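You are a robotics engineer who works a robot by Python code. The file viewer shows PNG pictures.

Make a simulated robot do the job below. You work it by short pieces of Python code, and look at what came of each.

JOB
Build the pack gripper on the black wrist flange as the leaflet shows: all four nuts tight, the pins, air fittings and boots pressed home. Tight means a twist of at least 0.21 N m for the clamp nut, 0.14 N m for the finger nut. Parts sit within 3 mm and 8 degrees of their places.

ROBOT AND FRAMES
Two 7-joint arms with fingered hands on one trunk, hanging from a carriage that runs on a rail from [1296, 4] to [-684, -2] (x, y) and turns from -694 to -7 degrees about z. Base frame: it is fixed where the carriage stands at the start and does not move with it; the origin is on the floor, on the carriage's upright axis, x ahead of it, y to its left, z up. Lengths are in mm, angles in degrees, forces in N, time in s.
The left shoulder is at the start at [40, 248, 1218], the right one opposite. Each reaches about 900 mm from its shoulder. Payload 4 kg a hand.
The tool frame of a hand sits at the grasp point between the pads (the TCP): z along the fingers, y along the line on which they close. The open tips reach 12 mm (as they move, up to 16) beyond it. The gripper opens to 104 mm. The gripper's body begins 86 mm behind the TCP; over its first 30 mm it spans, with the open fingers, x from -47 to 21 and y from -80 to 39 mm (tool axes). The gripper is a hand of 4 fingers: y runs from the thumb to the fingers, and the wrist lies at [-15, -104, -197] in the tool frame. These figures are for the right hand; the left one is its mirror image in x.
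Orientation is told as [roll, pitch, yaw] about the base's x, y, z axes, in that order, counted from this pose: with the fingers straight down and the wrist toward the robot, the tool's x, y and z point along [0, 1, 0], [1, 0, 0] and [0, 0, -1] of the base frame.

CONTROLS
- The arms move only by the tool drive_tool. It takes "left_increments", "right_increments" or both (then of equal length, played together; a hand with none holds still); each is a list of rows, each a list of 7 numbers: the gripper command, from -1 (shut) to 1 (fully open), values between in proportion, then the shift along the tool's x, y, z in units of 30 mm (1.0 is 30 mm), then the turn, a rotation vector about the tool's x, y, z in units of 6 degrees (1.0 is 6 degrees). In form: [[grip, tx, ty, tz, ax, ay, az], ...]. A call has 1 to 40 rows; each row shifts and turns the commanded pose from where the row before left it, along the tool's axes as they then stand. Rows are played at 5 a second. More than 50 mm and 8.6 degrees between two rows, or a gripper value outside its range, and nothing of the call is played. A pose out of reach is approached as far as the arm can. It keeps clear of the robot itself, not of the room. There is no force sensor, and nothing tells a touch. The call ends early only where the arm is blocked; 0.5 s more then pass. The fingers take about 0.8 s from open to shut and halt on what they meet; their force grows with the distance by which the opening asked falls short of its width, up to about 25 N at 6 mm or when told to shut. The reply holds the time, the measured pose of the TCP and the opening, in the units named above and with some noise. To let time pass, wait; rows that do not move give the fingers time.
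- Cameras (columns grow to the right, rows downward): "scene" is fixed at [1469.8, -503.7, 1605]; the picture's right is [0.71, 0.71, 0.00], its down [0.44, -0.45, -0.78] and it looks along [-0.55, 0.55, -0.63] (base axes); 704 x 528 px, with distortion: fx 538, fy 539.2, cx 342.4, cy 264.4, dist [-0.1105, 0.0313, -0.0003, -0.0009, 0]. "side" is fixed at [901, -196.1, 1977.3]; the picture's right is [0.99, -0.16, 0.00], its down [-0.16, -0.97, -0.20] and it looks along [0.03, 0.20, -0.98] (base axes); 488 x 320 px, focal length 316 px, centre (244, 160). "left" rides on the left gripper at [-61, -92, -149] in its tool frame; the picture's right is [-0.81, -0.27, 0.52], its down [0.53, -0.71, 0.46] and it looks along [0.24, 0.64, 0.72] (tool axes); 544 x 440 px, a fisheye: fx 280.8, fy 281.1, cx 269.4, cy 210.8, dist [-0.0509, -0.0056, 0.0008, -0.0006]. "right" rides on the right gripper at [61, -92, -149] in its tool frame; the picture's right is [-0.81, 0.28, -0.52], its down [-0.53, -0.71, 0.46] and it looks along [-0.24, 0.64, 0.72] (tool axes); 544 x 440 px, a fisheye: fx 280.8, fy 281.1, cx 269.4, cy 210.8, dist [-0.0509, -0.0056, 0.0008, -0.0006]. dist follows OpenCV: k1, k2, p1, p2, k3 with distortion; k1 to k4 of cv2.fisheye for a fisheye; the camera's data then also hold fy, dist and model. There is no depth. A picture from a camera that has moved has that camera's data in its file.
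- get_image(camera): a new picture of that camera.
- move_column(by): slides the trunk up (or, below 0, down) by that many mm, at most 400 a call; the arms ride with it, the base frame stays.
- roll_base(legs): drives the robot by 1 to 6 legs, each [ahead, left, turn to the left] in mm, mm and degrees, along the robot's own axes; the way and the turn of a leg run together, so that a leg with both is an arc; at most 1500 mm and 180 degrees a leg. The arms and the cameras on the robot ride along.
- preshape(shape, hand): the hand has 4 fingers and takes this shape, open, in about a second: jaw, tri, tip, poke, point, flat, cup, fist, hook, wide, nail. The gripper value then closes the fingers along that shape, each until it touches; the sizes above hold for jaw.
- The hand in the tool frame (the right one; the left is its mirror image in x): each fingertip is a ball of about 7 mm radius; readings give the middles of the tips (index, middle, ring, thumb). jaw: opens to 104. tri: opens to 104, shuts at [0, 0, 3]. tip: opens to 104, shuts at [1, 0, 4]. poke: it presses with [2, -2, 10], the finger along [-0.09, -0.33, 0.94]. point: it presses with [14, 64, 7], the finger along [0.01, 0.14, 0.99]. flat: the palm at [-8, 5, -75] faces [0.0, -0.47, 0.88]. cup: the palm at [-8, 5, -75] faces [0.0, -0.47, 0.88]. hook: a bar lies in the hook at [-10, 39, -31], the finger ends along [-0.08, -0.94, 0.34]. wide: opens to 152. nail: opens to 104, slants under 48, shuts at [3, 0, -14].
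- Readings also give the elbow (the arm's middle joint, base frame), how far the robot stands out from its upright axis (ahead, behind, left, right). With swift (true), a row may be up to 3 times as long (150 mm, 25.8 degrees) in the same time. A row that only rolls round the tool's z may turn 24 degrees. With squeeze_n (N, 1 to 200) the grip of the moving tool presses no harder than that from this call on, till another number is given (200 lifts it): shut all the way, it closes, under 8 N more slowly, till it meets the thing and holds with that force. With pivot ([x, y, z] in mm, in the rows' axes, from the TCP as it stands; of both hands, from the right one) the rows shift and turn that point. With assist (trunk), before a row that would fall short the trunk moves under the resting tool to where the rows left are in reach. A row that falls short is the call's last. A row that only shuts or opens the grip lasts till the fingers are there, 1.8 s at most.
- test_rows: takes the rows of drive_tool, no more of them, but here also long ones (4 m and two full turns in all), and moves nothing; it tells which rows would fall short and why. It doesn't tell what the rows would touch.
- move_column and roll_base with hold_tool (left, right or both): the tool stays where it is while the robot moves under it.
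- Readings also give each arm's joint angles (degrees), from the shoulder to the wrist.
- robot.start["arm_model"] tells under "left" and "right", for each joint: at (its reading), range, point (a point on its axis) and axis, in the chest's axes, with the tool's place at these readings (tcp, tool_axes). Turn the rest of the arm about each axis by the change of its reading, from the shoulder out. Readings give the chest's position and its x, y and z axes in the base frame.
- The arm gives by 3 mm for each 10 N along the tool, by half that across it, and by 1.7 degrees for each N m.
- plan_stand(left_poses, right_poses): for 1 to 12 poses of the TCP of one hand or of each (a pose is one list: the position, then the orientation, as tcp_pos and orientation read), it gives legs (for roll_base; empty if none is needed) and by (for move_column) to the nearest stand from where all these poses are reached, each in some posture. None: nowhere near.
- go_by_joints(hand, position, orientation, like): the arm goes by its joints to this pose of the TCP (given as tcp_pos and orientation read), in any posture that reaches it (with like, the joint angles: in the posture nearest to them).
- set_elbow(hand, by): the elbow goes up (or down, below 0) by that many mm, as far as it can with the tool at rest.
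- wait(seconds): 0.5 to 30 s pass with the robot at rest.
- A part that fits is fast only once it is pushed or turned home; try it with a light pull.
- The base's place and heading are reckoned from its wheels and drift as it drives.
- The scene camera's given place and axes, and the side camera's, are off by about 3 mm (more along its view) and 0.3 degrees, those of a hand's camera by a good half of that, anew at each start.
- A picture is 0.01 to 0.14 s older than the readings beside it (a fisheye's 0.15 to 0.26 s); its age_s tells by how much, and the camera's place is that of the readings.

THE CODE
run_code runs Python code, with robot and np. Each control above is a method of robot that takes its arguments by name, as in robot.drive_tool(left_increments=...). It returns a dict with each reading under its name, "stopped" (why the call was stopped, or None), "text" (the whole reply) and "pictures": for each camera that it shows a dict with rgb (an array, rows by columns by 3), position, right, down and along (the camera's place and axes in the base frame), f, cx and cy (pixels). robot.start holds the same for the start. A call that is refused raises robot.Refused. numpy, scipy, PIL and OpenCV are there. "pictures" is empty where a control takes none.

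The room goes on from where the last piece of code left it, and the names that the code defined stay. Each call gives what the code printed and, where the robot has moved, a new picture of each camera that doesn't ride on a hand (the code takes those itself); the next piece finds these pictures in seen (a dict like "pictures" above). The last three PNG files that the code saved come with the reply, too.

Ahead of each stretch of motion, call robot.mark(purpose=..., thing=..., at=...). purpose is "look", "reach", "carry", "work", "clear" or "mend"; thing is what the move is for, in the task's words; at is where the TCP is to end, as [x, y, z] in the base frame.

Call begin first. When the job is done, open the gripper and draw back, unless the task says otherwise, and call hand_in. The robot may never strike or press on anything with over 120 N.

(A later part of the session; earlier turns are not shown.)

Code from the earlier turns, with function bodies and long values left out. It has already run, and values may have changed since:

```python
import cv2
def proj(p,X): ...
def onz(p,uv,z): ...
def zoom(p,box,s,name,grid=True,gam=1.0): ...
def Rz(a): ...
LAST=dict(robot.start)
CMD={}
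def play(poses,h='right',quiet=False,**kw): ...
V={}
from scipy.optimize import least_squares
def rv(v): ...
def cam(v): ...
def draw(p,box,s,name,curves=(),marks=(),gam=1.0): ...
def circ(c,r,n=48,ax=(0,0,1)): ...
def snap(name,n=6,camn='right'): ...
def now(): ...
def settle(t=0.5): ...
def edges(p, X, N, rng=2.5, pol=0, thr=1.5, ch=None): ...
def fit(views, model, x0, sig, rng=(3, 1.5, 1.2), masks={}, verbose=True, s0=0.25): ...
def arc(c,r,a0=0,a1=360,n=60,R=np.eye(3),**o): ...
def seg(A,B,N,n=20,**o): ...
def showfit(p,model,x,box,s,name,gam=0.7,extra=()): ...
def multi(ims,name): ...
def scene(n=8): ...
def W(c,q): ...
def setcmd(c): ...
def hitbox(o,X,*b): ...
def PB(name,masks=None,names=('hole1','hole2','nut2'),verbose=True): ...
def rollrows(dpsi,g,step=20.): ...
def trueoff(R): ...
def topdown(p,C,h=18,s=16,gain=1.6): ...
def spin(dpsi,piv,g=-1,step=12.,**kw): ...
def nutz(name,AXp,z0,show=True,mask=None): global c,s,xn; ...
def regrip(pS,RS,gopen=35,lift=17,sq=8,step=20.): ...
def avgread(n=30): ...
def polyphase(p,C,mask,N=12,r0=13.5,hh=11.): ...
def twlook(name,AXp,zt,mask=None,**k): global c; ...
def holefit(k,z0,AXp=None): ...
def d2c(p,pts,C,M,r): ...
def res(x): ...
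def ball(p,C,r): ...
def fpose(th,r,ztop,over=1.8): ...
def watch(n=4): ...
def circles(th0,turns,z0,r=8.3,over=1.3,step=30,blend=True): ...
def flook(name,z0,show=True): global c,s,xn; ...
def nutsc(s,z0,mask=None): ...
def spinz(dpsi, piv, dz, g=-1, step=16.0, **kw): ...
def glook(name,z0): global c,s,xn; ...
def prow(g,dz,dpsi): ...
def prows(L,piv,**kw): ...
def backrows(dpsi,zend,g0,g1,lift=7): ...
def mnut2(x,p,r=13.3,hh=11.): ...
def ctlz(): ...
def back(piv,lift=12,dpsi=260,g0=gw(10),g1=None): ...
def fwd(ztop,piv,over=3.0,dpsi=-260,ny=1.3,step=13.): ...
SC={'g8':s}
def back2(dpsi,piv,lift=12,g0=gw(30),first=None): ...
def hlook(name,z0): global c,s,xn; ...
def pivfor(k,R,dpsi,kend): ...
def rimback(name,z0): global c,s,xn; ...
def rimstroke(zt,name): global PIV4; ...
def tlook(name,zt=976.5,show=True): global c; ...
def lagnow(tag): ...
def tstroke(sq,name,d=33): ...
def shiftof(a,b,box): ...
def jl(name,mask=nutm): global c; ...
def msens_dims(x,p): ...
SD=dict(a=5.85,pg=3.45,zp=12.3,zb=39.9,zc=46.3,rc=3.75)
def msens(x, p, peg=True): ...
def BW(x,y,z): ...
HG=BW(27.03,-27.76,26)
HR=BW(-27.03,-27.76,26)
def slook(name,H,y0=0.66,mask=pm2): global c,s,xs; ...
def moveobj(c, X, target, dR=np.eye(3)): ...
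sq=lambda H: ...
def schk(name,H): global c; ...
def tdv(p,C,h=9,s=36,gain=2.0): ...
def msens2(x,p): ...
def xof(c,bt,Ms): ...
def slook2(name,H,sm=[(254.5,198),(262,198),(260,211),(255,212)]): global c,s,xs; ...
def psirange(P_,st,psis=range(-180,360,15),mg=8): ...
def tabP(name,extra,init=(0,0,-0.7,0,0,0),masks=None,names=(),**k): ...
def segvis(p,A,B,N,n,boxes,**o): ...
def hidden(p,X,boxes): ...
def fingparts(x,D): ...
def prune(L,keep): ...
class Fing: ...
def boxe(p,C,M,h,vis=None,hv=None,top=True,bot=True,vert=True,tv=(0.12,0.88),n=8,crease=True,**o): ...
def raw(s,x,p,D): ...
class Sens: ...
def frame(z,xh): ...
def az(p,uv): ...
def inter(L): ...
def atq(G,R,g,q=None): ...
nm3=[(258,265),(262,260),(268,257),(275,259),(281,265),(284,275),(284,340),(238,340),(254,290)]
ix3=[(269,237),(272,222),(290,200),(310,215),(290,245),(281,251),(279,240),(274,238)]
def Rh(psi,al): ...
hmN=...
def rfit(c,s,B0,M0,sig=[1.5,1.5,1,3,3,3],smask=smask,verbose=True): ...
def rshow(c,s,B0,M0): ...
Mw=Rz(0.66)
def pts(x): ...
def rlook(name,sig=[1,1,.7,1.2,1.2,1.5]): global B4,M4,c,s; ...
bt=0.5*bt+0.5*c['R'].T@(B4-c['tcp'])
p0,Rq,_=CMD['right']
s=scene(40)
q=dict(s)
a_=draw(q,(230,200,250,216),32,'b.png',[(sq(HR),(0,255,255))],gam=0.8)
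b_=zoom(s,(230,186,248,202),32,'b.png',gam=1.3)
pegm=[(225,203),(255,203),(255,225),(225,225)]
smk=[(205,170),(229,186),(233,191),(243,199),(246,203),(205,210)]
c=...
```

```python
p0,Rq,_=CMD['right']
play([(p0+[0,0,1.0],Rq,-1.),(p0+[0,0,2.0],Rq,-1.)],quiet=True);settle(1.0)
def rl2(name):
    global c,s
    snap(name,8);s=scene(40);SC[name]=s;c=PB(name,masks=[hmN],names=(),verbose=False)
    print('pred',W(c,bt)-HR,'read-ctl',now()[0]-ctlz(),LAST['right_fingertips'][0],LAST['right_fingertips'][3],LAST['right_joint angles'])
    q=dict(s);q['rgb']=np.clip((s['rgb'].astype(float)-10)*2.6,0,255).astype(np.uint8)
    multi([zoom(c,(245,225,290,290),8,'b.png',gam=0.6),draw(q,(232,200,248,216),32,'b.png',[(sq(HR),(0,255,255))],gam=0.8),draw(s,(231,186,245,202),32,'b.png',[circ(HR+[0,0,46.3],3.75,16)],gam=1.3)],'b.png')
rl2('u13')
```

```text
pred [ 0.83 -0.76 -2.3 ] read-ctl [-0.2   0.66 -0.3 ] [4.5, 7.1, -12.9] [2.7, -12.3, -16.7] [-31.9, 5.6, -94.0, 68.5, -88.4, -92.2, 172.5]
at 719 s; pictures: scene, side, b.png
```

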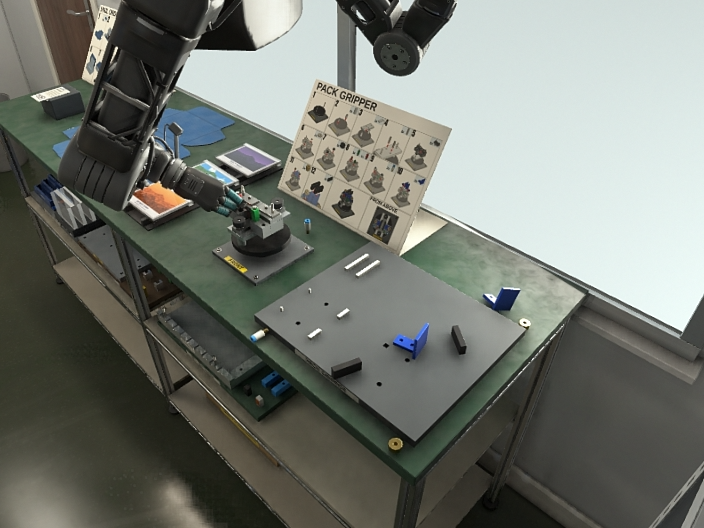

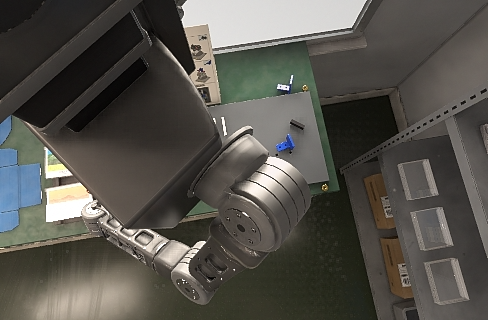

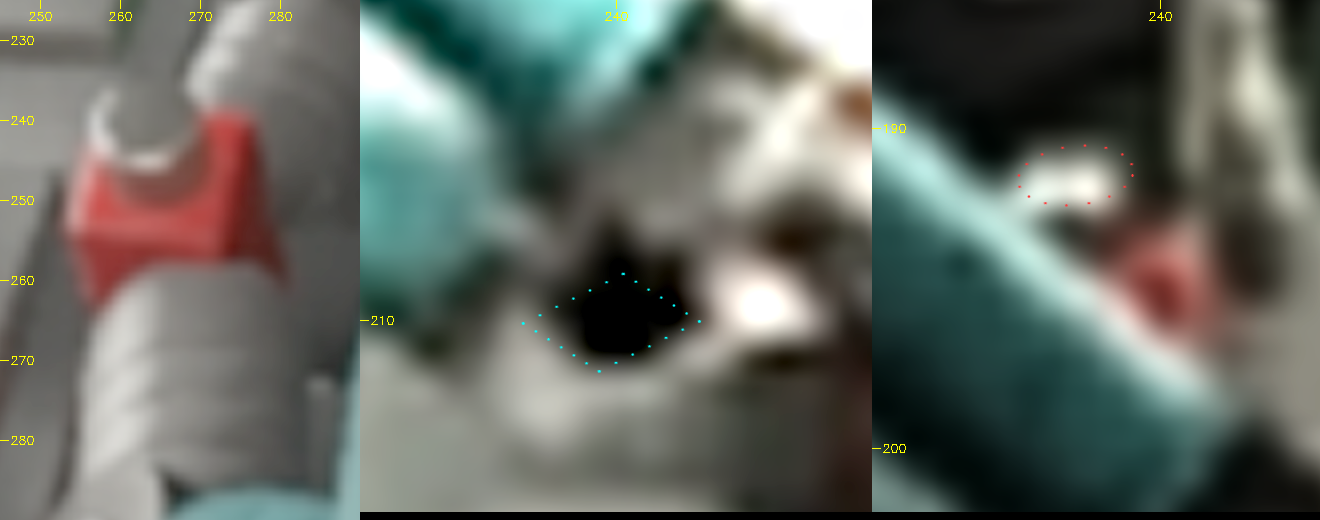

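```python
def redfit(c,s,con,pegR,pegV,dz=0.,sz=0.3,B0=None):
    B0=HR+[0,0.5,dz] if B0 is None else B0;M0=Mw.copy();a=SD['a']+0.05;pg=SD['pg']
    def E(x):
        B=x[:3];M=rv(x[3:])@M0;f=lambda *q:B+M@np.array(q,float);g=lambda *q:M@np.array(q,float)
        return [seg(f(-a,a,38),f(-a,a,30.5),g(0,1,0),8,ch=[-1,.5,.5],thr=4),seg(f(a,-a,37),f(a,-a,19),g(0,-1,0),14,ch=[-1,.5,.5],thr=3),
                seg(f(-a,a,39.9),f(0,a,39.9),g(0,1,0),6,ch=[-1,.5,.5],thr=4),seg(f(a,-a+.8,39.9),f(a,-a+3,39.9),g(1,0,0),4,ch=[-1,.5,.5],thr=4),
                seg(f(-a,a-1,39.9),f(-a,-a+1,39.9),g(-1,0,0),10,ch=[-1,0,0],thr=3),seg(f(-a+1.5,-a,39.9),f(a-1.5,-a,39.9),g(0,-1,0),10,ch=[-1,0,0],thr=3)]
    x=np.r_[B0,0,0,0]
    for rg in(2.5,1.5,1.2):
        EE=[edges(c,X,N,rg,**o) for X,N,o in E(x)]
        def f(x):
            r=[(((proj(c,q[0])-e)*n).sum(1))[ok]/0.3/np.sqrt(len(e)/2) for q,(e,n,ok) in zip(E(x),EE)]
            B=x[:3];M=rv(x[3:])@M0
            r+=[(proj(s,B+M@[0,0,46.3])[0]-con)/0.25,[(proj(s,B+M@[pg,pg,1])[0][0]-pegR)/0.2,(proj(s,B+M@[pg,-pg,0])[0][1]-pegV)/0.35,(x[2]-HR[2]-dz)/sz]]
            return np.concatenate(r)
        sol=least_squares(f,x);x=sol.x
    print('bottom',x[:3]-HR,'rot',x[3:],'sd',np.sqrt(np.diag(np.linalg.inv(sol.jac.T@sol.jac))),'res',sol.fun[-5:].round(1),[int(e[2].sum()) for e in EE],'top',x[:3]+rv(x[3:])@[0,0,39.9]-HR)
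    draw(c,(245,228,290,275),12,'a.png',[q[0] for q in E(x)],gam=0.6);return x
x13=redfit(c,s,(237.1,191.8),242.45,211.15)
x12=redfit(cam('u12'),SC['u12'],(237.0,191.8),242.7,211.1)
```

```text
bottom [ 1.81 -0.71 -0.11] rot [-0.61 -3.43 -2.7 ] sd [0.58 0.4  0.23 0.85 0.84 2.05] res [-0.3 -1.6 -0.2  1.9 -0.4] [0, 13, 0, 4, 10, 0] top [-0.56 -0.23 39.71]
bottom [ 1.79  0.15 -0.08] rot [ 1.44 -3.13 -4.08] sd [0.54 0.36 0.23 0.65 0.78 1.96] res [-0.9 -1.   0.   1.7 -0.3] [0, 12, 0, 4, 10, 3] top [-0.42 -0.77 39.75]
at 719 s; pictures: a.png
```

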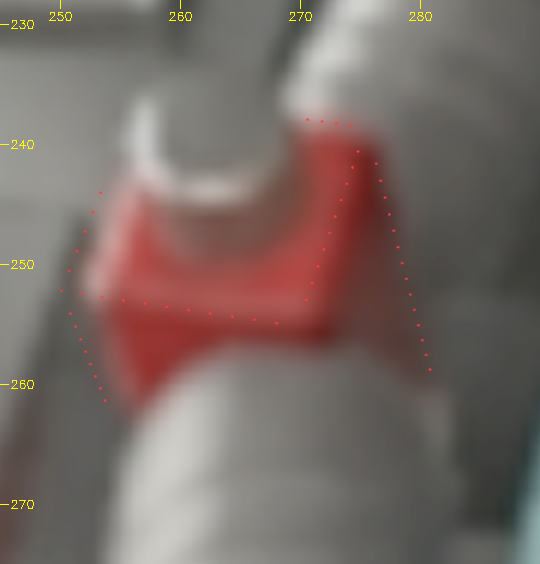

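```python
ims=[tdv(cam('u13'),HR+[0,0,39.9],h=10,s=24,gain=1.5),tdv(cam('u11'),HR+[0,0,39.9],h=10,s=24,gain=1.5),tdv(cam('u8'),HR+[0,0,39.9+4.9],h=10,s=24,gain=1.5)]
for im in ims:
    q=(np.array([[-5.9,-5.9],[5.9,-5.9],[5.9,5.9],[-5.9,5.9]])@Rz(0.66)[:2,:2].T*[1,-1]+10)*24;cv2.polylines(im,[q.astype(np.int32)],True,(0,255,255),1)
multi(ims,'a.png')
ims=[tdv(cam(k),HG+[0,0,27.6],h=10,s=24,gain=1.5) for k in('t4','s12')]
for im in ims: cv2.polylines(im,[q.astype(np.int32)],True,(0,255,255),1)
multi(ims+[tdv(cam('t4'),HR,h=10,s=24,gain=1.5)],'b.png')
```

```text
at 719 s; pictures: a.png, b.png
```

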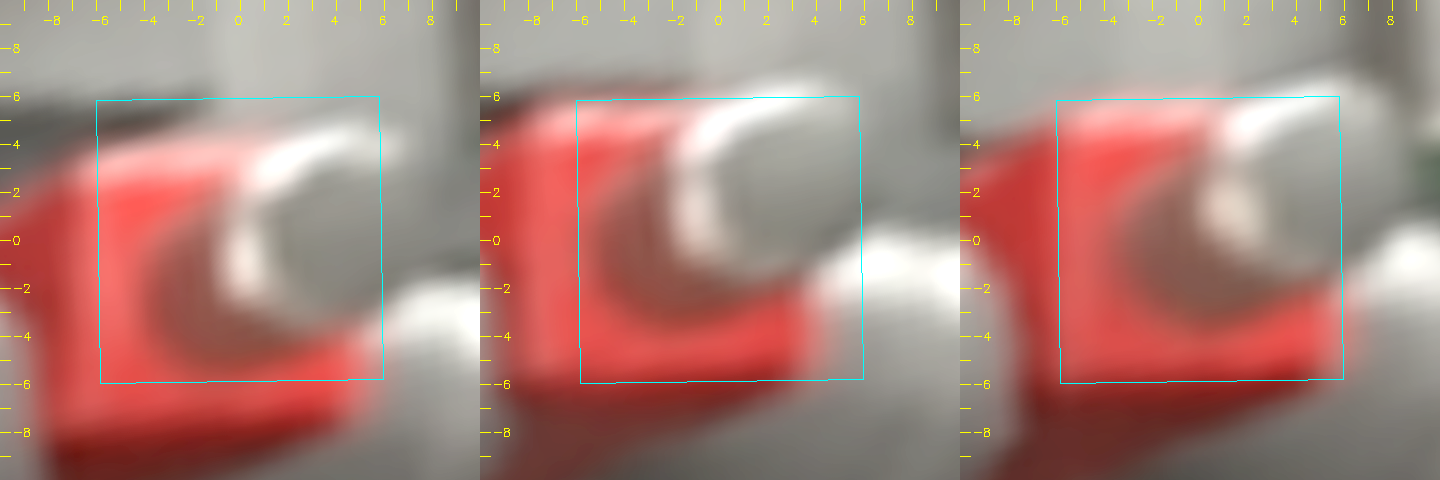

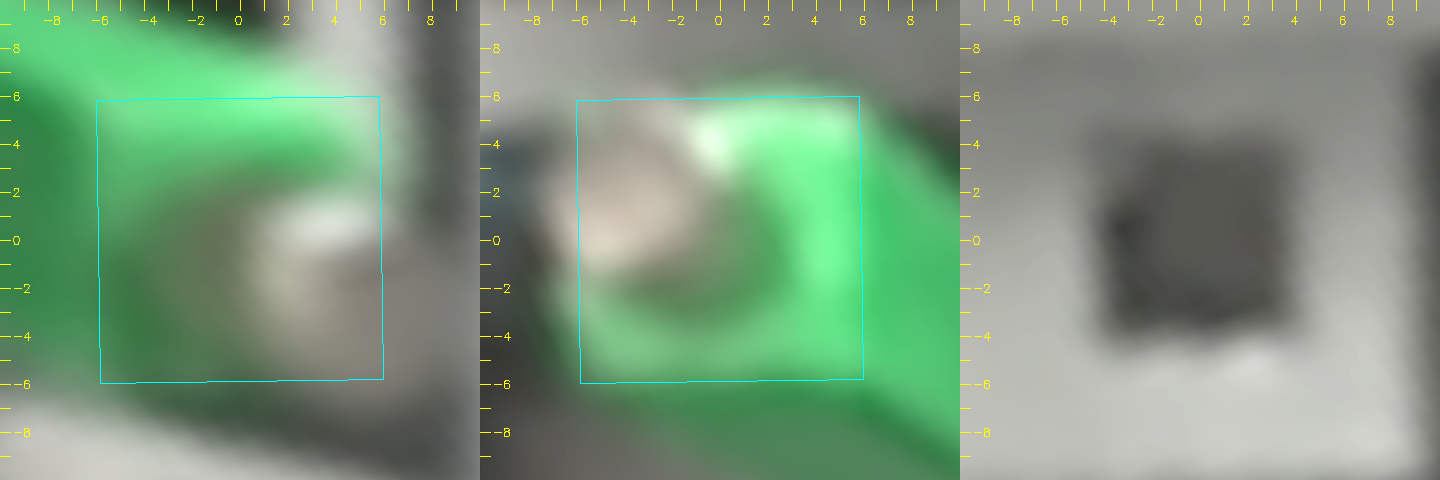

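```python
def topest(c,s,z0,show=True):
    # top-face centre from the hand picture (edges) and the plug's top in the fixed camera
    B0=W(c,bt);M0=Mw.copy();B0=np.r_[HR[:2],HR[2]+z0]
    us=proj(s,HR+[0,0,46.3+z0])[0];g=s['rgb'].astype(float).mean(2);y0,x0=int(round(us[1])),int(round(us[0]))
    w=np.clip(g[y0-2:y0+3,x0-2:x0+3]-120,0,None);yy,xx=np.mgrid[y0-2:y0+3,x0-2:x0+3];con=np.array([(w*xx).sum(),(w*yy).sum()])/max(w.sum(),1)
    return con
p0,Rq,_=CMD['right']
play([(p0+[0.5,1.4,0],Rq,-1.),(p0+[0.5,1.6,-1.2],Rq,-1.),(p0+[0.5,1.8,-2.5],Rq,-1.)],quiet=True);settle(1.0)
def rl3(name,z0):
    global c,s
    snap(name,8);s=scene(30);SC[name]=s;c=PB(name,masks=[hmN],names=(),verbose=False)
    print('pred',W(c,bt)-HR,'read-ctl',now()[0]-ctlz(),LAST['right_fingertips'][0],LAST['right_fingertips'][3],LAST['right_joint angles'])
    im=tdv(c,HR+[0,0,39.9+z0],h=10,s=24,gain=1.5);qq=(np.array([[-5.9,-5.9],[5.9,-5.9],[5.9,5.9],[-5.9,5.9]])@Rz(0.66)[:2,:2].T*[1,-1]+10)*24;cv2.polylines(im,[qq.astype(np.int32)],True,(0,255,255),1)
    multi([zoom(c,(245,225,290,285),8,'b.png',gam=0.6),im,draw(s,(228,186,248,214),18,'b.png',[circ(HR+[0,0,46.3+z0],3.75,16)],gam=0.9)],'b.png')
rl3('u14',-3.5)
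```

```text
pred [ 0.81  0.86 -3.06] read-ctl [-0.76 -1.7   2.62] [3.5, 7.1, -14.0] [2.7, -12.3, -16.7] [-31.8, 5.4, -93.9, 68.2, -88.4, -92.0, 172.8]
at 721 s; pictures: scene, side, b.png
```

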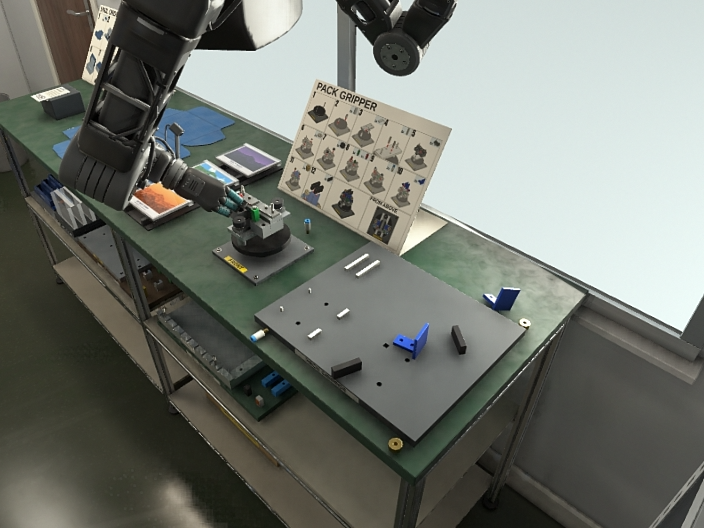

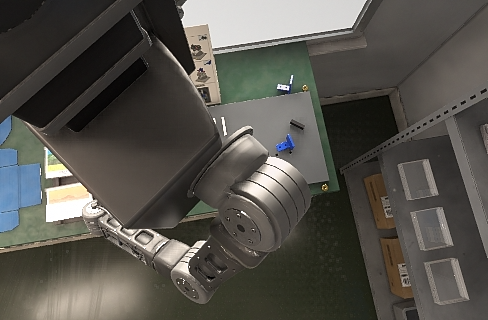

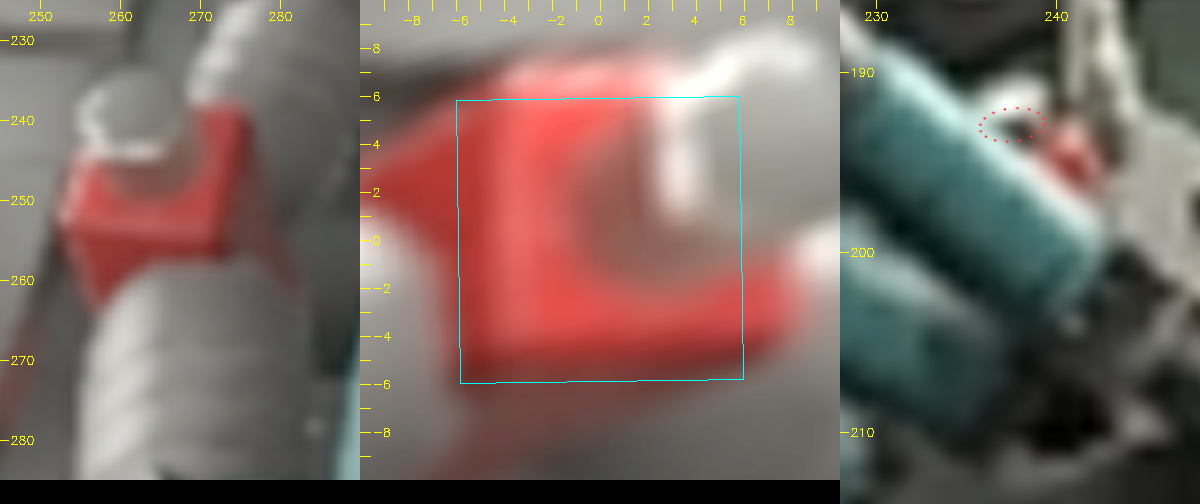

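```python
bt=c['R'].T@(HR+[-0.1,1.1,0]-c['tcp']);p0,Rq,_=CMD['right']
play([(p0+[0,0,2.0],Rq,-1.),(p0+[0,-0.2,3.6],Rq,-1.),(p0+[0,-1.0,3.6],Rq,-1.)],quiet=True);settle(1.0);rl3('u15',0.3)
q=dict(s);q['rgb']=np.clip((s['rgb'].astype(float)-10)*2.6,0,255).astype(np.uint8)
x=np.r_[W(c,bt),0,0,0];ms=Sens(x[:3],Mw)
multi([draw(q,(232,200,248,216),32,'a.png',[(sq(HR),(0,255,255))]+[e[0] for e in ms(x,s)],gam=0.8),zoom(q,(232,200,248,216),32,'a.png',gam=0.8)],'a.png')
```

```text
pred [0.74 0.74 0.98] read-ctl [ 0.31  0.39 -1.27] [4.5, 6.9, -12.8] [3.2, -14.2, -14.6] [-31.9, 5.6, -94.0, 68.7, -88.4, -92.1, 172.4]
at 723 s; pictures: scene, side, b.png, a.png
```

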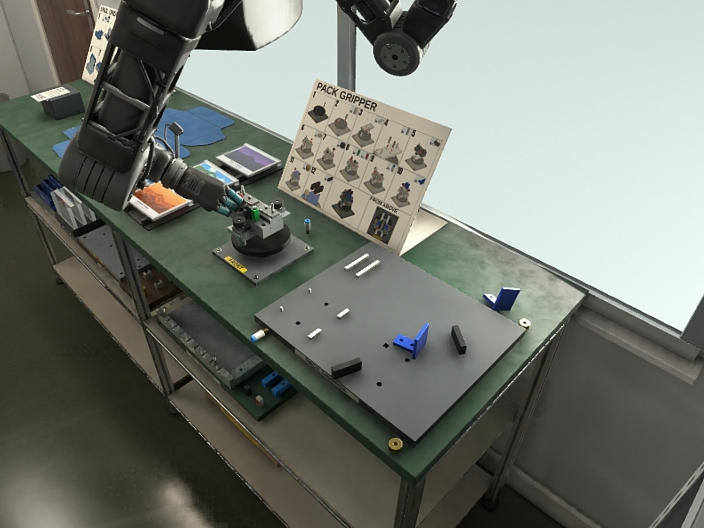

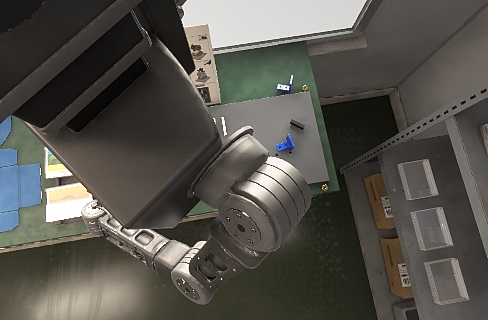

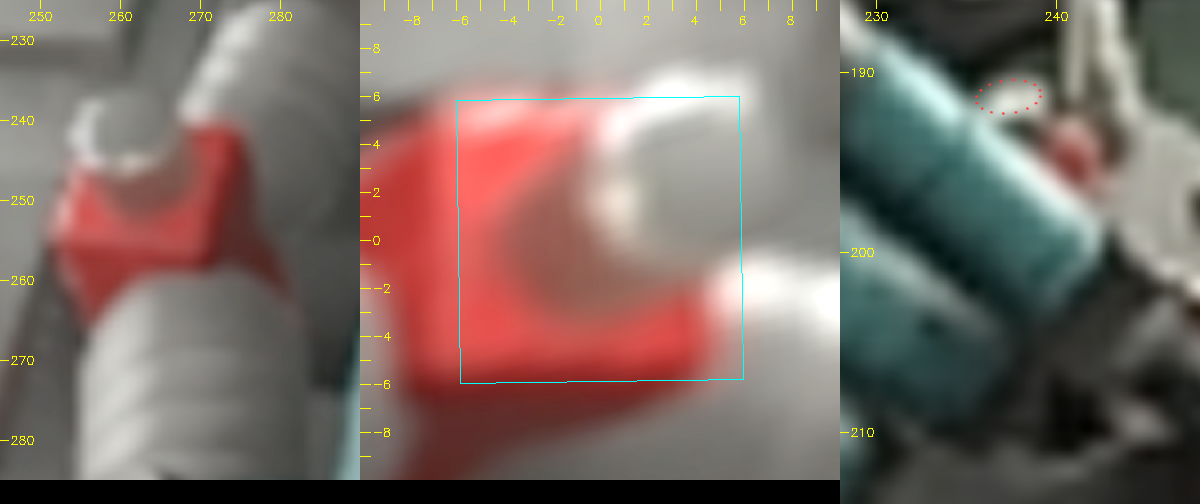

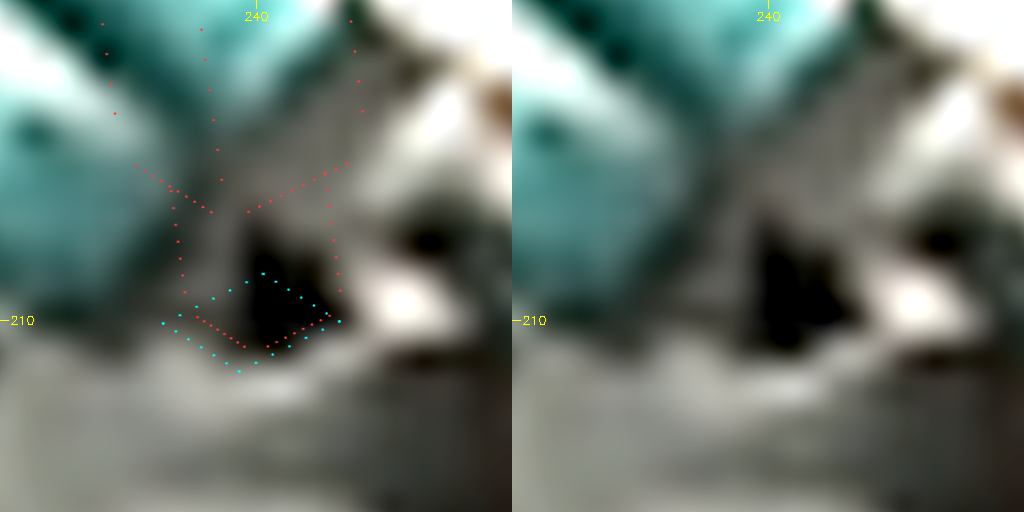

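```python
import inspect
rl3('u16',13.3)
from PIL import Image
Image.fromarray(c['rgb'].clip(0,255).astype(np.uint8)).resize((1088,880),Image.LANCZOS).save('a.png')
print(LAST['right_opening'] if 'right_opening' in LAST else [k for k in LAST.keys()])
```

```text
pred [0.74 0.74 0.99] read-ctl [ 0.31  0.39 -1.27] [4.5, 6.9, -12.8] [3.2, -14.2, -14.6] [-31.9, 5.6, -94.0, 68.7, -88.4, -92.1, 172.4]
['stopped', 'text', 'clock', 'left_tcp_pos', 'left_orientation', 'left_grip_width', 'left_shape', 'left_fingertips', 'left_joint angles', 'left_elbow', 'right_tcp_pos', 'right_orientation', 'right_grip_width', 'right_shape', 'right_fingertips', 'right_joint angles', 'right_elbow', 'trunk travel left (down, up)', 'robot x, y, heading', 'stands out', 'chest position', 'chest axes', 'pictures']
at 723 s; pictures: scene, side, b.png, a.png
```

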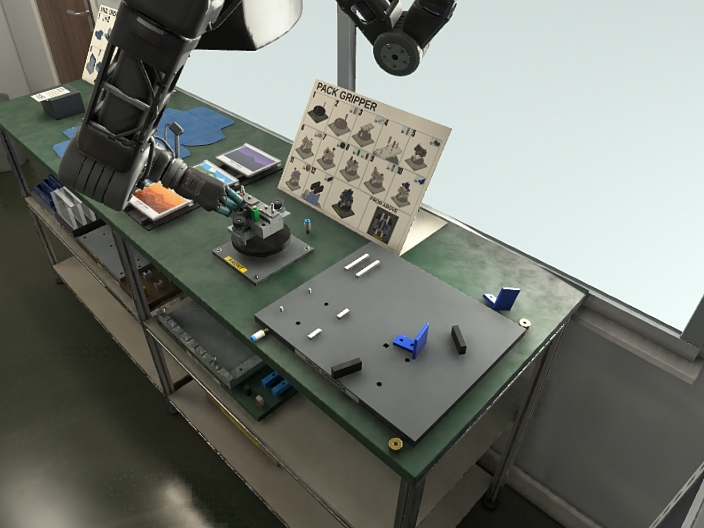

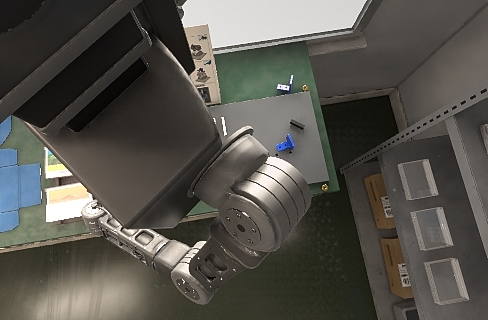

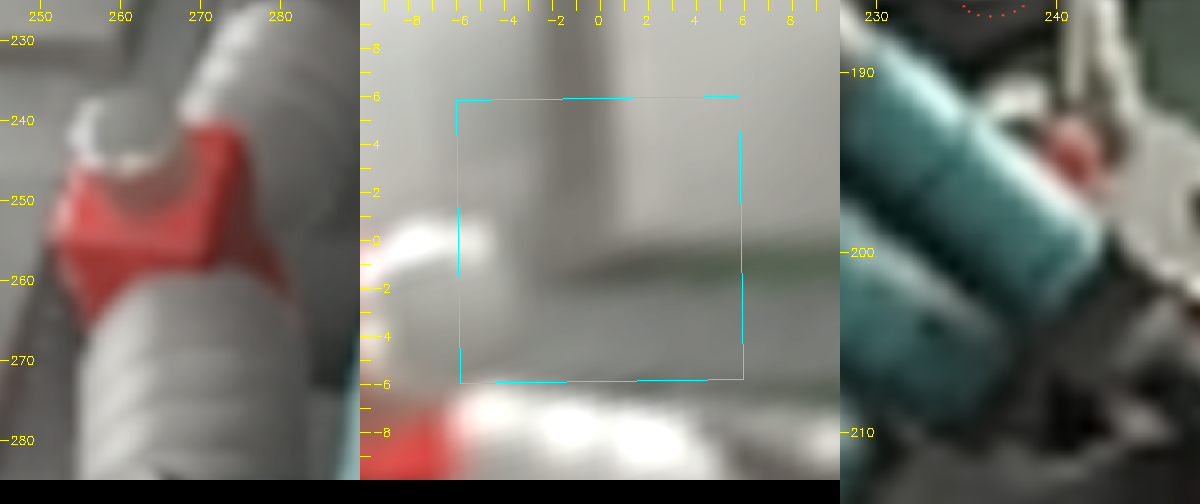

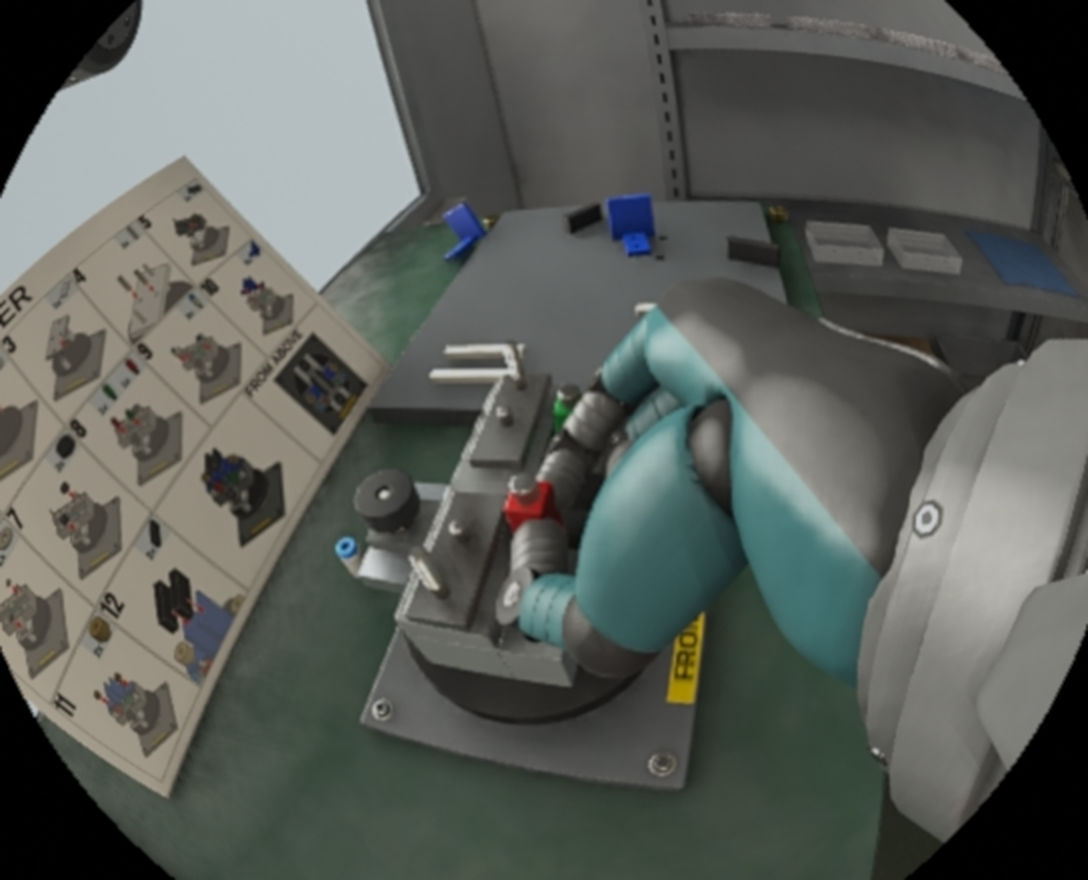

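```python
rl3('u16',1.0)
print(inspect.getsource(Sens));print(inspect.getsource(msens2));print(SD)
```

```text
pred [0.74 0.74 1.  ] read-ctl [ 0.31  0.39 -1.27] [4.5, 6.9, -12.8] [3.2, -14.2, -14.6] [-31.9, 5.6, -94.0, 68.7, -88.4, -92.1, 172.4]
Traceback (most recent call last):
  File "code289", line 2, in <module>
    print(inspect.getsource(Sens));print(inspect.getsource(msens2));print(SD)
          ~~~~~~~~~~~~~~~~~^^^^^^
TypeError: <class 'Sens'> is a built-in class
at 723 s; pictures: scene, side, b.png
```

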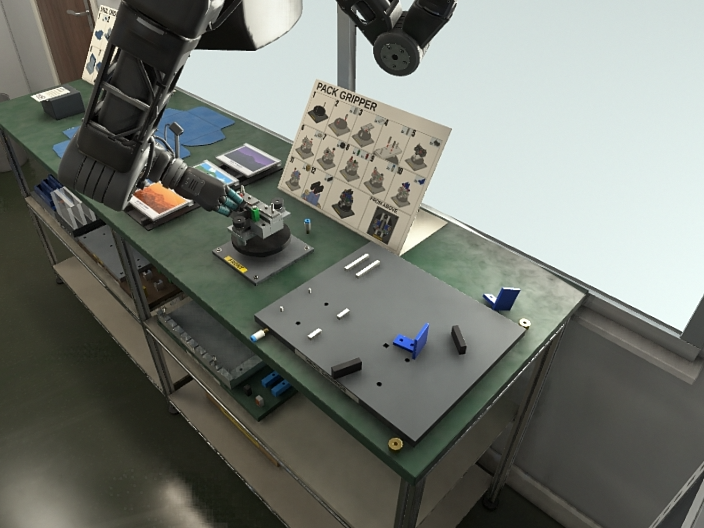

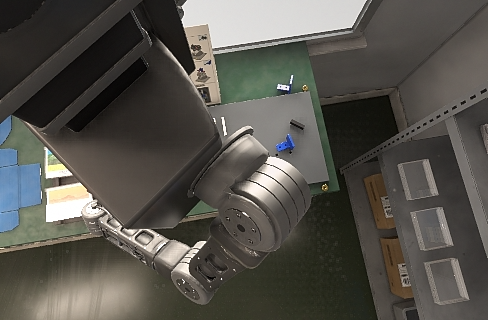

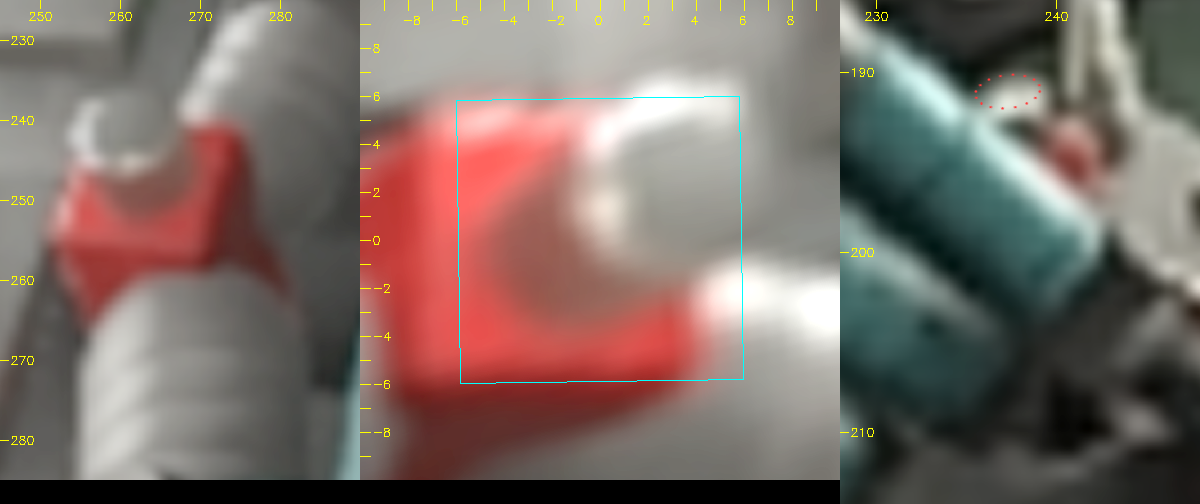

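```python
robot.mark(purpose='carry',thing='red sensor',at=[640,33,979])
p,R,g=CMD['right']
play([(p+[0.2,-0.5,0],R,g),(p+[0.2,-0.5,-1.3],R,g),(p+[0.2,-0.5,-2.6],R,g),(p+[0.2,-0.5,-4],R,g)],quiet=True)
settle(0.8);rl3('u17',-2.0)
```

```text
pred [ 0.07 -1.26 -2.39] read-ctl [ 0.73 -0.35  0.15] [3.3, 5.5, -12.8] [3.2, -14.2, -14.6] [-32.8, 5.4, -92.5, 68.0, -89.5, -91.3, 172.5]
at 725 s; pictures: scene, side, b.png
```

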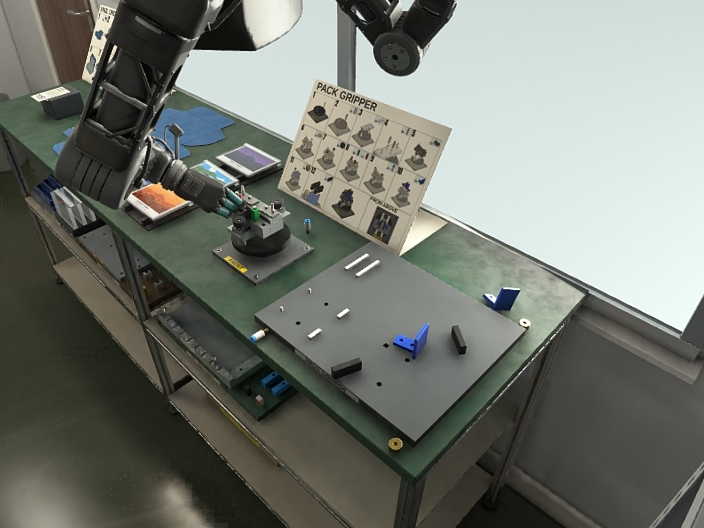

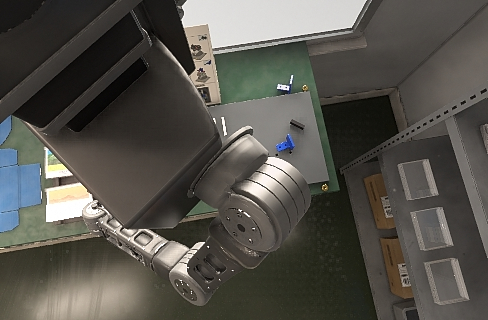

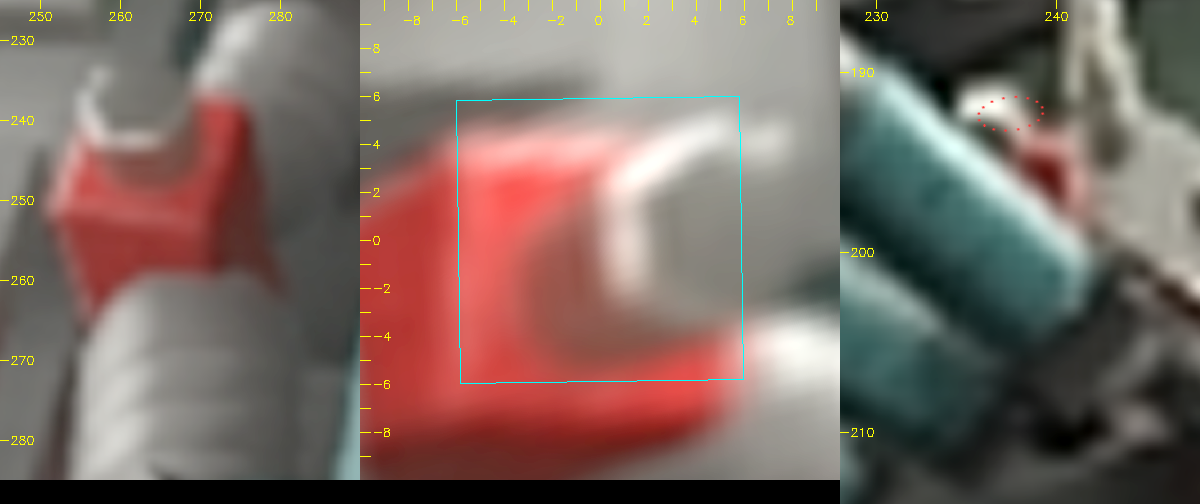

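```python
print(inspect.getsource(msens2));print(SD)
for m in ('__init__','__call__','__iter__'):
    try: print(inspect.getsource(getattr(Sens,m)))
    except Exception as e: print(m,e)
print([k for k in dir(Sens) if not k.startswith('__')])
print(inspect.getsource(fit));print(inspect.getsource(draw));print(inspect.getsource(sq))
multi([draw(SC['u16'],(230,186,252,216),20,'b.png',[sq(HR)],gam=0.7),draw(SC['u17'],(230,186,252,216),20,'b.png',[sq(HR)],gam=0.7)],'b.png')
```

```text
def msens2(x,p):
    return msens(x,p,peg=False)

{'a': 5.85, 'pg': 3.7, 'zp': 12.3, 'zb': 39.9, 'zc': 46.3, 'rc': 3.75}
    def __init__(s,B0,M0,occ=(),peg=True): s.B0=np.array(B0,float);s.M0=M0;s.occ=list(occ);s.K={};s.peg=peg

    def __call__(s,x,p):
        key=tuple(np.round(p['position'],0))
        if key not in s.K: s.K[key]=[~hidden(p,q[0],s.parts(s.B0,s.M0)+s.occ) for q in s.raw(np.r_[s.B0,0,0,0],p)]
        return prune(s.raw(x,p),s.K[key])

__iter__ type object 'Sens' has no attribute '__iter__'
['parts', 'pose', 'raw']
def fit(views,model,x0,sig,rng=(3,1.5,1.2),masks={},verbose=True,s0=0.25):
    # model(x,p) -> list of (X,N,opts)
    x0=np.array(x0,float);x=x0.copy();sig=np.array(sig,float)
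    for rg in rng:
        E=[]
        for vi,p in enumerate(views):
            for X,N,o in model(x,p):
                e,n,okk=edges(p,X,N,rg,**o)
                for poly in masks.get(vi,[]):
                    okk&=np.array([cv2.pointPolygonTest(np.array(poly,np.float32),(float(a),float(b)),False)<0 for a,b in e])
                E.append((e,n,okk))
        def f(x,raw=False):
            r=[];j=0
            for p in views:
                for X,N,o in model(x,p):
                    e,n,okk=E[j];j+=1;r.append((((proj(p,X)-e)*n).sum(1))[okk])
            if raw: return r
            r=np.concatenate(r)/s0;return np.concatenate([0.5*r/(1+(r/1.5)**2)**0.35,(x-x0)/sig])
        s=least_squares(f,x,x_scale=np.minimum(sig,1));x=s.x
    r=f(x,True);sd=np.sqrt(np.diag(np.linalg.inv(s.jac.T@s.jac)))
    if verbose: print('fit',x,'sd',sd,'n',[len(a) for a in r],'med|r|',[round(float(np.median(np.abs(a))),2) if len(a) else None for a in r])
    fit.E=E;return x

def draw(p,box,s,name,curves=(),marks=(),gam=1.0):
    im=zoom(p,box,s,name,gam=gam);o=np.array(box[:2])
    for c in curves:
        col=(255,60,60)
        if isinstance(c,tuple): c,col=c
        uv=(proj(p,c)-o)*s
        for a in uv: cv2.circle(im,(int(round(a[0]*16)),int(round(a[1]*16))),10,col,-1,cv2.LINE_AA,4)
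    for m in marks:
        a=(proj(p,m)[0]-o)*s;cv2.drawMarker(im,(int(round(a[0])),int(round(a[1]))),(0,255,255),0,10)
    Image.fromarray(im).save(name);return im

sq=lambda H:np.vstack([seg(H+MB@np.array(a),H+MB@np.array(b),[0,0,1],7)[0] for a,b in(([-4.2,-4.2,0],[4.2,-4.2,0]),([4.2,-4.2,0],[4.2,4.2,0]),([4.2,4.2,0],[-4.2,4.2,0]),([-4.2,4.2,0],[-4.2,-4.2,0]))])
at 725 s; pictures: b.png
```

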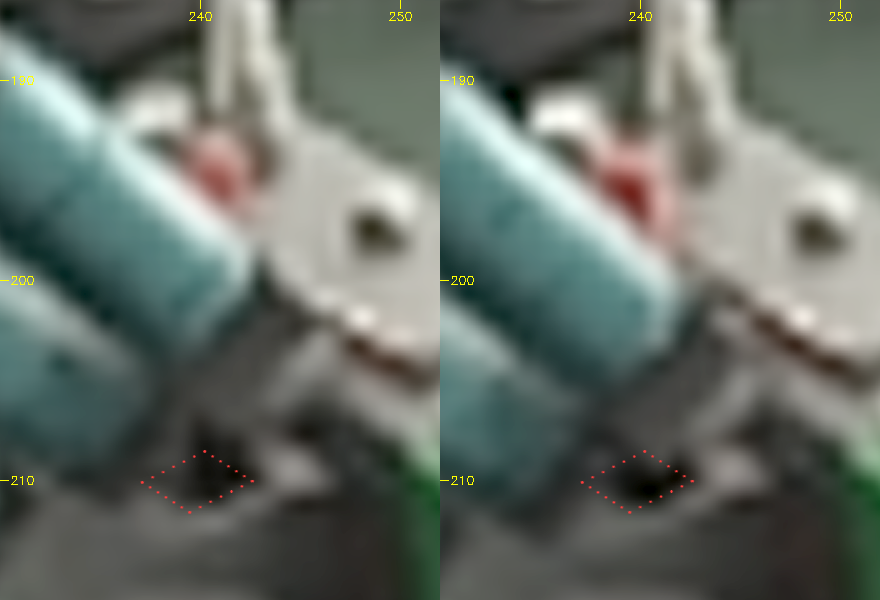

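```python
print([k for k in V.keys() if k.startswith('u')])
multi([zoom(V['u16'],(240,222,300,300),10,'b.png',gam=0.6),zoom(V['u17'],(240,222,300,300),10,'b.png',gam=0.6)],'b.png')
```

```text
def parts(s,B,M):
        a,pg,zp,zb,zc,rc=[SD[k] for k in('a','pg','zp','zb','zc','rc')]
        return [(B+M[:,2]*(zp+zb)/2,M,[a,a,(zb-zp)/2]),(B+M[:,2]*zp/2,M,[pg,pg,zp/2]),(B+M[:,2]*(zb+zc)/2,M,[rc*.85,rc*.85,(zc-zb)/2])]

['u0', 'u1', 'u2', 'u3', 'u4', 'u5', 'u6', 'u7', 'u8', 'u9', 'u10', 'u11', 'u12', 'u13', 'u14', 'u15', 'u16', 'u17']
at 725 s; pictures: b.png
```

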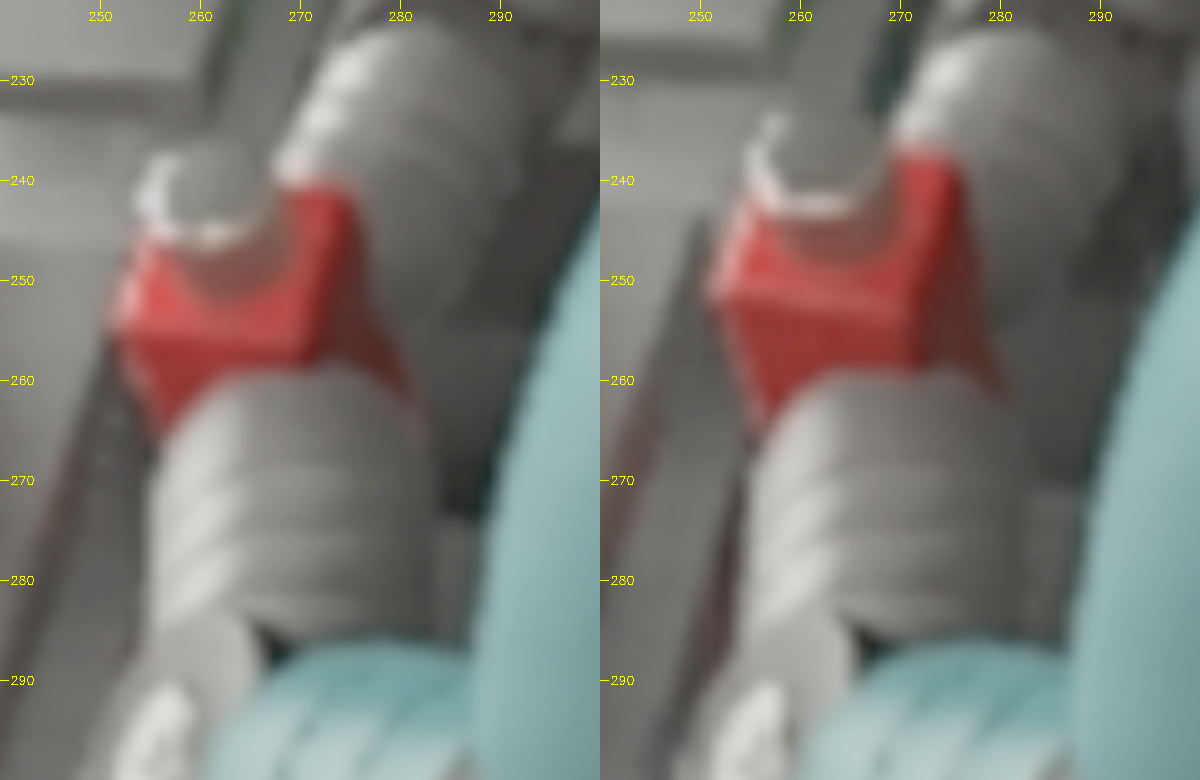

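```python
from scipy.optimize import least_squares
print(V['u17'].keys()); print(c['position']-HR)
ims=[zoom(V[n],(240,222,300,282),5,'b.png',gam=0.6) for n in ('u9','u10','u11','u12')]
ims2=[zoom(V[n],(240,222,300,282),5,'b.png',gam=0.6) for n in ('u13','u14','u15','u17')]
Image.fromarray(np.vstack([np.hstack(ims),np.hstack(ims2)])).save('b.png')
for n in ('u9','u10','u11','u12','u13','u14','u15','u17'):
    print(n,V[n]['tips'][0],V[n]['tips'][3], V[n]['cmd'][0])
```

```text
dict_keys(['position', 'right', 'down', 'along', 'f', 'cx', 'cy', 'fy', 'dist', 'model', 'age_s', 'rgb', 'R', 'tcp', 'stand', 'cmd', 'tips'])
[-96.43 -51.3  155.88]
u9 [4.0, 7.9, -14.2] [2.6, -12.7, -14.6] [639.67  32.25 992.49]
u10 [4.0, 7.9, -14.2] [2.6, -12.7, -14.6] [638.88  32.08 995.47]
u11 [4.0, 7.4, -14.2] [3.4, -12.1, -15.1] [639.17  32.42 991.93]
u12 [4.5, 7.1, -12.9] [3.8, -11.9, -16.2] [639.3   32.71 988.33]
u13 [4.5, 7.1, -12.9] [2.7, -12.3, -16.7] [639.3   32.71 990.33]
u14 [3.5, 7.1, -14.0] [2.7, -12.3, -16.7] [639.8   34.51 987.83]
u15 [4.5, 6.9, -12.8] [3.2, -14.2, -14.6] [639.8   33.51 991.43]
u17 [3.3, 5.5, -12.8] [3.2, -14.2, -14.6] [640.    33.01 987.43]
at 725 s; pictures: b.png
```

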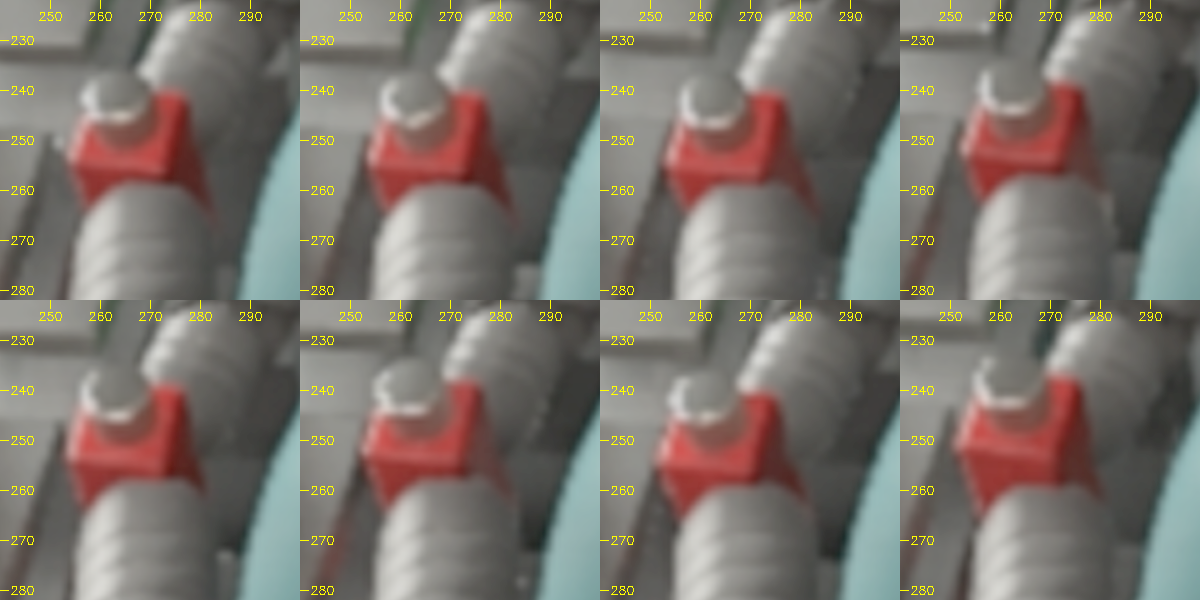

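```python
RED=(1,-0.5,-0.5)
def mred(x,p):
    # x: top-face centre (3), rotation (3)
    T=HR+np.array(x[:3]);M=rv(x[3:6])@Rz(0.66);a=SD['a'];f=lambda *q:T+M@np.array(q,float)
    neg=tuple(-np.array(RED))
    return [seg(f(-a,-4.3,0),f(-a,4.3,0),M@[-1,0,-1],9,pol=-1,thr=2),
      seg(f(-4.3,-a,0),f(4.3,-a,0),M@[0,-1,-1],9,pol=-1,thr=2),
      seg(f(-4.6,a,0),f(0.5,a,0),M@[0,1,0],6,ch=neg,thr=3),
      seg(f(a,-4.8,0),f(a,-2.6,0),M@[1,0,0],4,ch=neg,thr=3),
      seg(f(-a,a,-2.5),f(-a,a,-11),M@[-1,1,0],8,ch=neg,thr=3),
      seg(f(a,-a,-2.5),f(a,-a,-24),M@[1,-1,0],16,ch=neg,thr=2),
      arc(f(0,0,0),SD['rc'],150,280,9,M,ch=RED,thr=3),
      arc(f(0,0,6.4),SD['rc'],60,240,10,M,pol=-1,thr=4)]
out=[];XR={}
for n,z0 in (('u10',3.5),('u11',0.5),('u12',0),('u14',0),('u15',1),('u17',0)):
    cc=cam(n);T0=onz(cc,[[263.5,247.5 if n!='u17' else 244.5]],HR[2]+39.9+z0)[0]-HR
    x=fit([cc],mred,np.r_[T0,0,0,0],[3,3,0.5,6,6,8],rng=(3,2,1.3,1.2),verbose=False)
    M=rv(x[3:6])@Rz(0.66);XR[n]=x;print(n,x,'bottom',x[:3]-39.9*M[:,2],'pred',W(cc,bt)-HR)
    out.append(showfit(cc,mred,x,(245,228,290,272),9,'b.png',gam=0.6))
Image.fromarray(np.vstack([np.hstack(out[:3]),np.hstack(out[3:])])).save('b.png')
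```

```text
Traceback (most recent call last):
  File "code294", line 16, in <module>
    cc=cam(n);T0=onz(cc,[[263.5,247.5 if n!='u17' else 244.5]],HR[2]+39.9+z0)[0]-HR
                 ~~~^^^^^^^^^^^^^^^^^^^^^^^^^^^^^^^^^^^^^^^^^^^^^^^^^^^^^^^^^
  File "code2", line 33, in onz
    d=ray(p,uv);o=p['position'];return o+d*(z-o[2])/d[2]
  File "code2", line 21, in ray
    x=(uv[0]-p['cx'])/fx;y=(uv[1]-p['cy'])/fy
       ~~~~~^~~~~~~~
TypeError: unsupported operand type(s) for -: 'list' and 'float'
at 725 s; pictures: none, as the robot has not moved
```

```python
out=[];XR={}
for n,z0 in (('u10',3.5),('u11',0.5),('u12',0),('u14',0),('u15',1),('u17',0)):
    cc=cam(n);T0=onz(cc,[263.5,247.5 if n!='u17' else 244.5],HR[2]+39.9+z0)-HR
    x=fit([cc],mred,np.r_[T0,0,0,0],[3,3,0.5,6,6,8],rng=(3,2,1.3,1.2),verbose=False)
    M=rv(x[3:6])@Rz(0.66);XR[n]=x;print(n,x,'bottom',x[:3]-39.9*M[:,2],'pred',W(cc,bt)-HR)
    out.append(showfit(cc,mred,x,(245,228,290,272),9,'b.png',gam=0.6))
Image.fromarray(np.vstack([np.hstack(out[:3]),np.hstack(out[3:])])).save('b.png')
```

```text
u10 [-2.53 -1.65 43.11 -4.13  3.4   7.98] bottom [-4.68 -4.68  3.38] pred [-0.38 -0.    3.75]
u11 [-2.61 -0.01 40.09 -4.65  0.03  5.92] bottom [-2.46 -3.23  0.32] pred [-0.48  1.38  0.97]
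u12 [-0.77 -1.48 39.67  0.72 -3.51  4.75] bottom [ 1.65 -0.88 -0.15] pred [-0.06 -0.49  0.09]
u14 [-0.88  0.16 39.65 -1.39 -3.52  4.77] bottom [ 1.6  -0.7  -0.16] pred [-0.1  1.1  0. ]
u15 [-0.71  0.28 40.76  3.07 -9.3   6.53] bottom [5.59 2.77 1.44] pred [0.74 0.74 0.98]
u17 [-1.39 -2.22 39.76  4.75 -9.11  4.7 ] bottom [4.78 1.33 0.5 ] pred [ 0.07 -1.26 -2.39]
at 725 s; pictures: b.png
```

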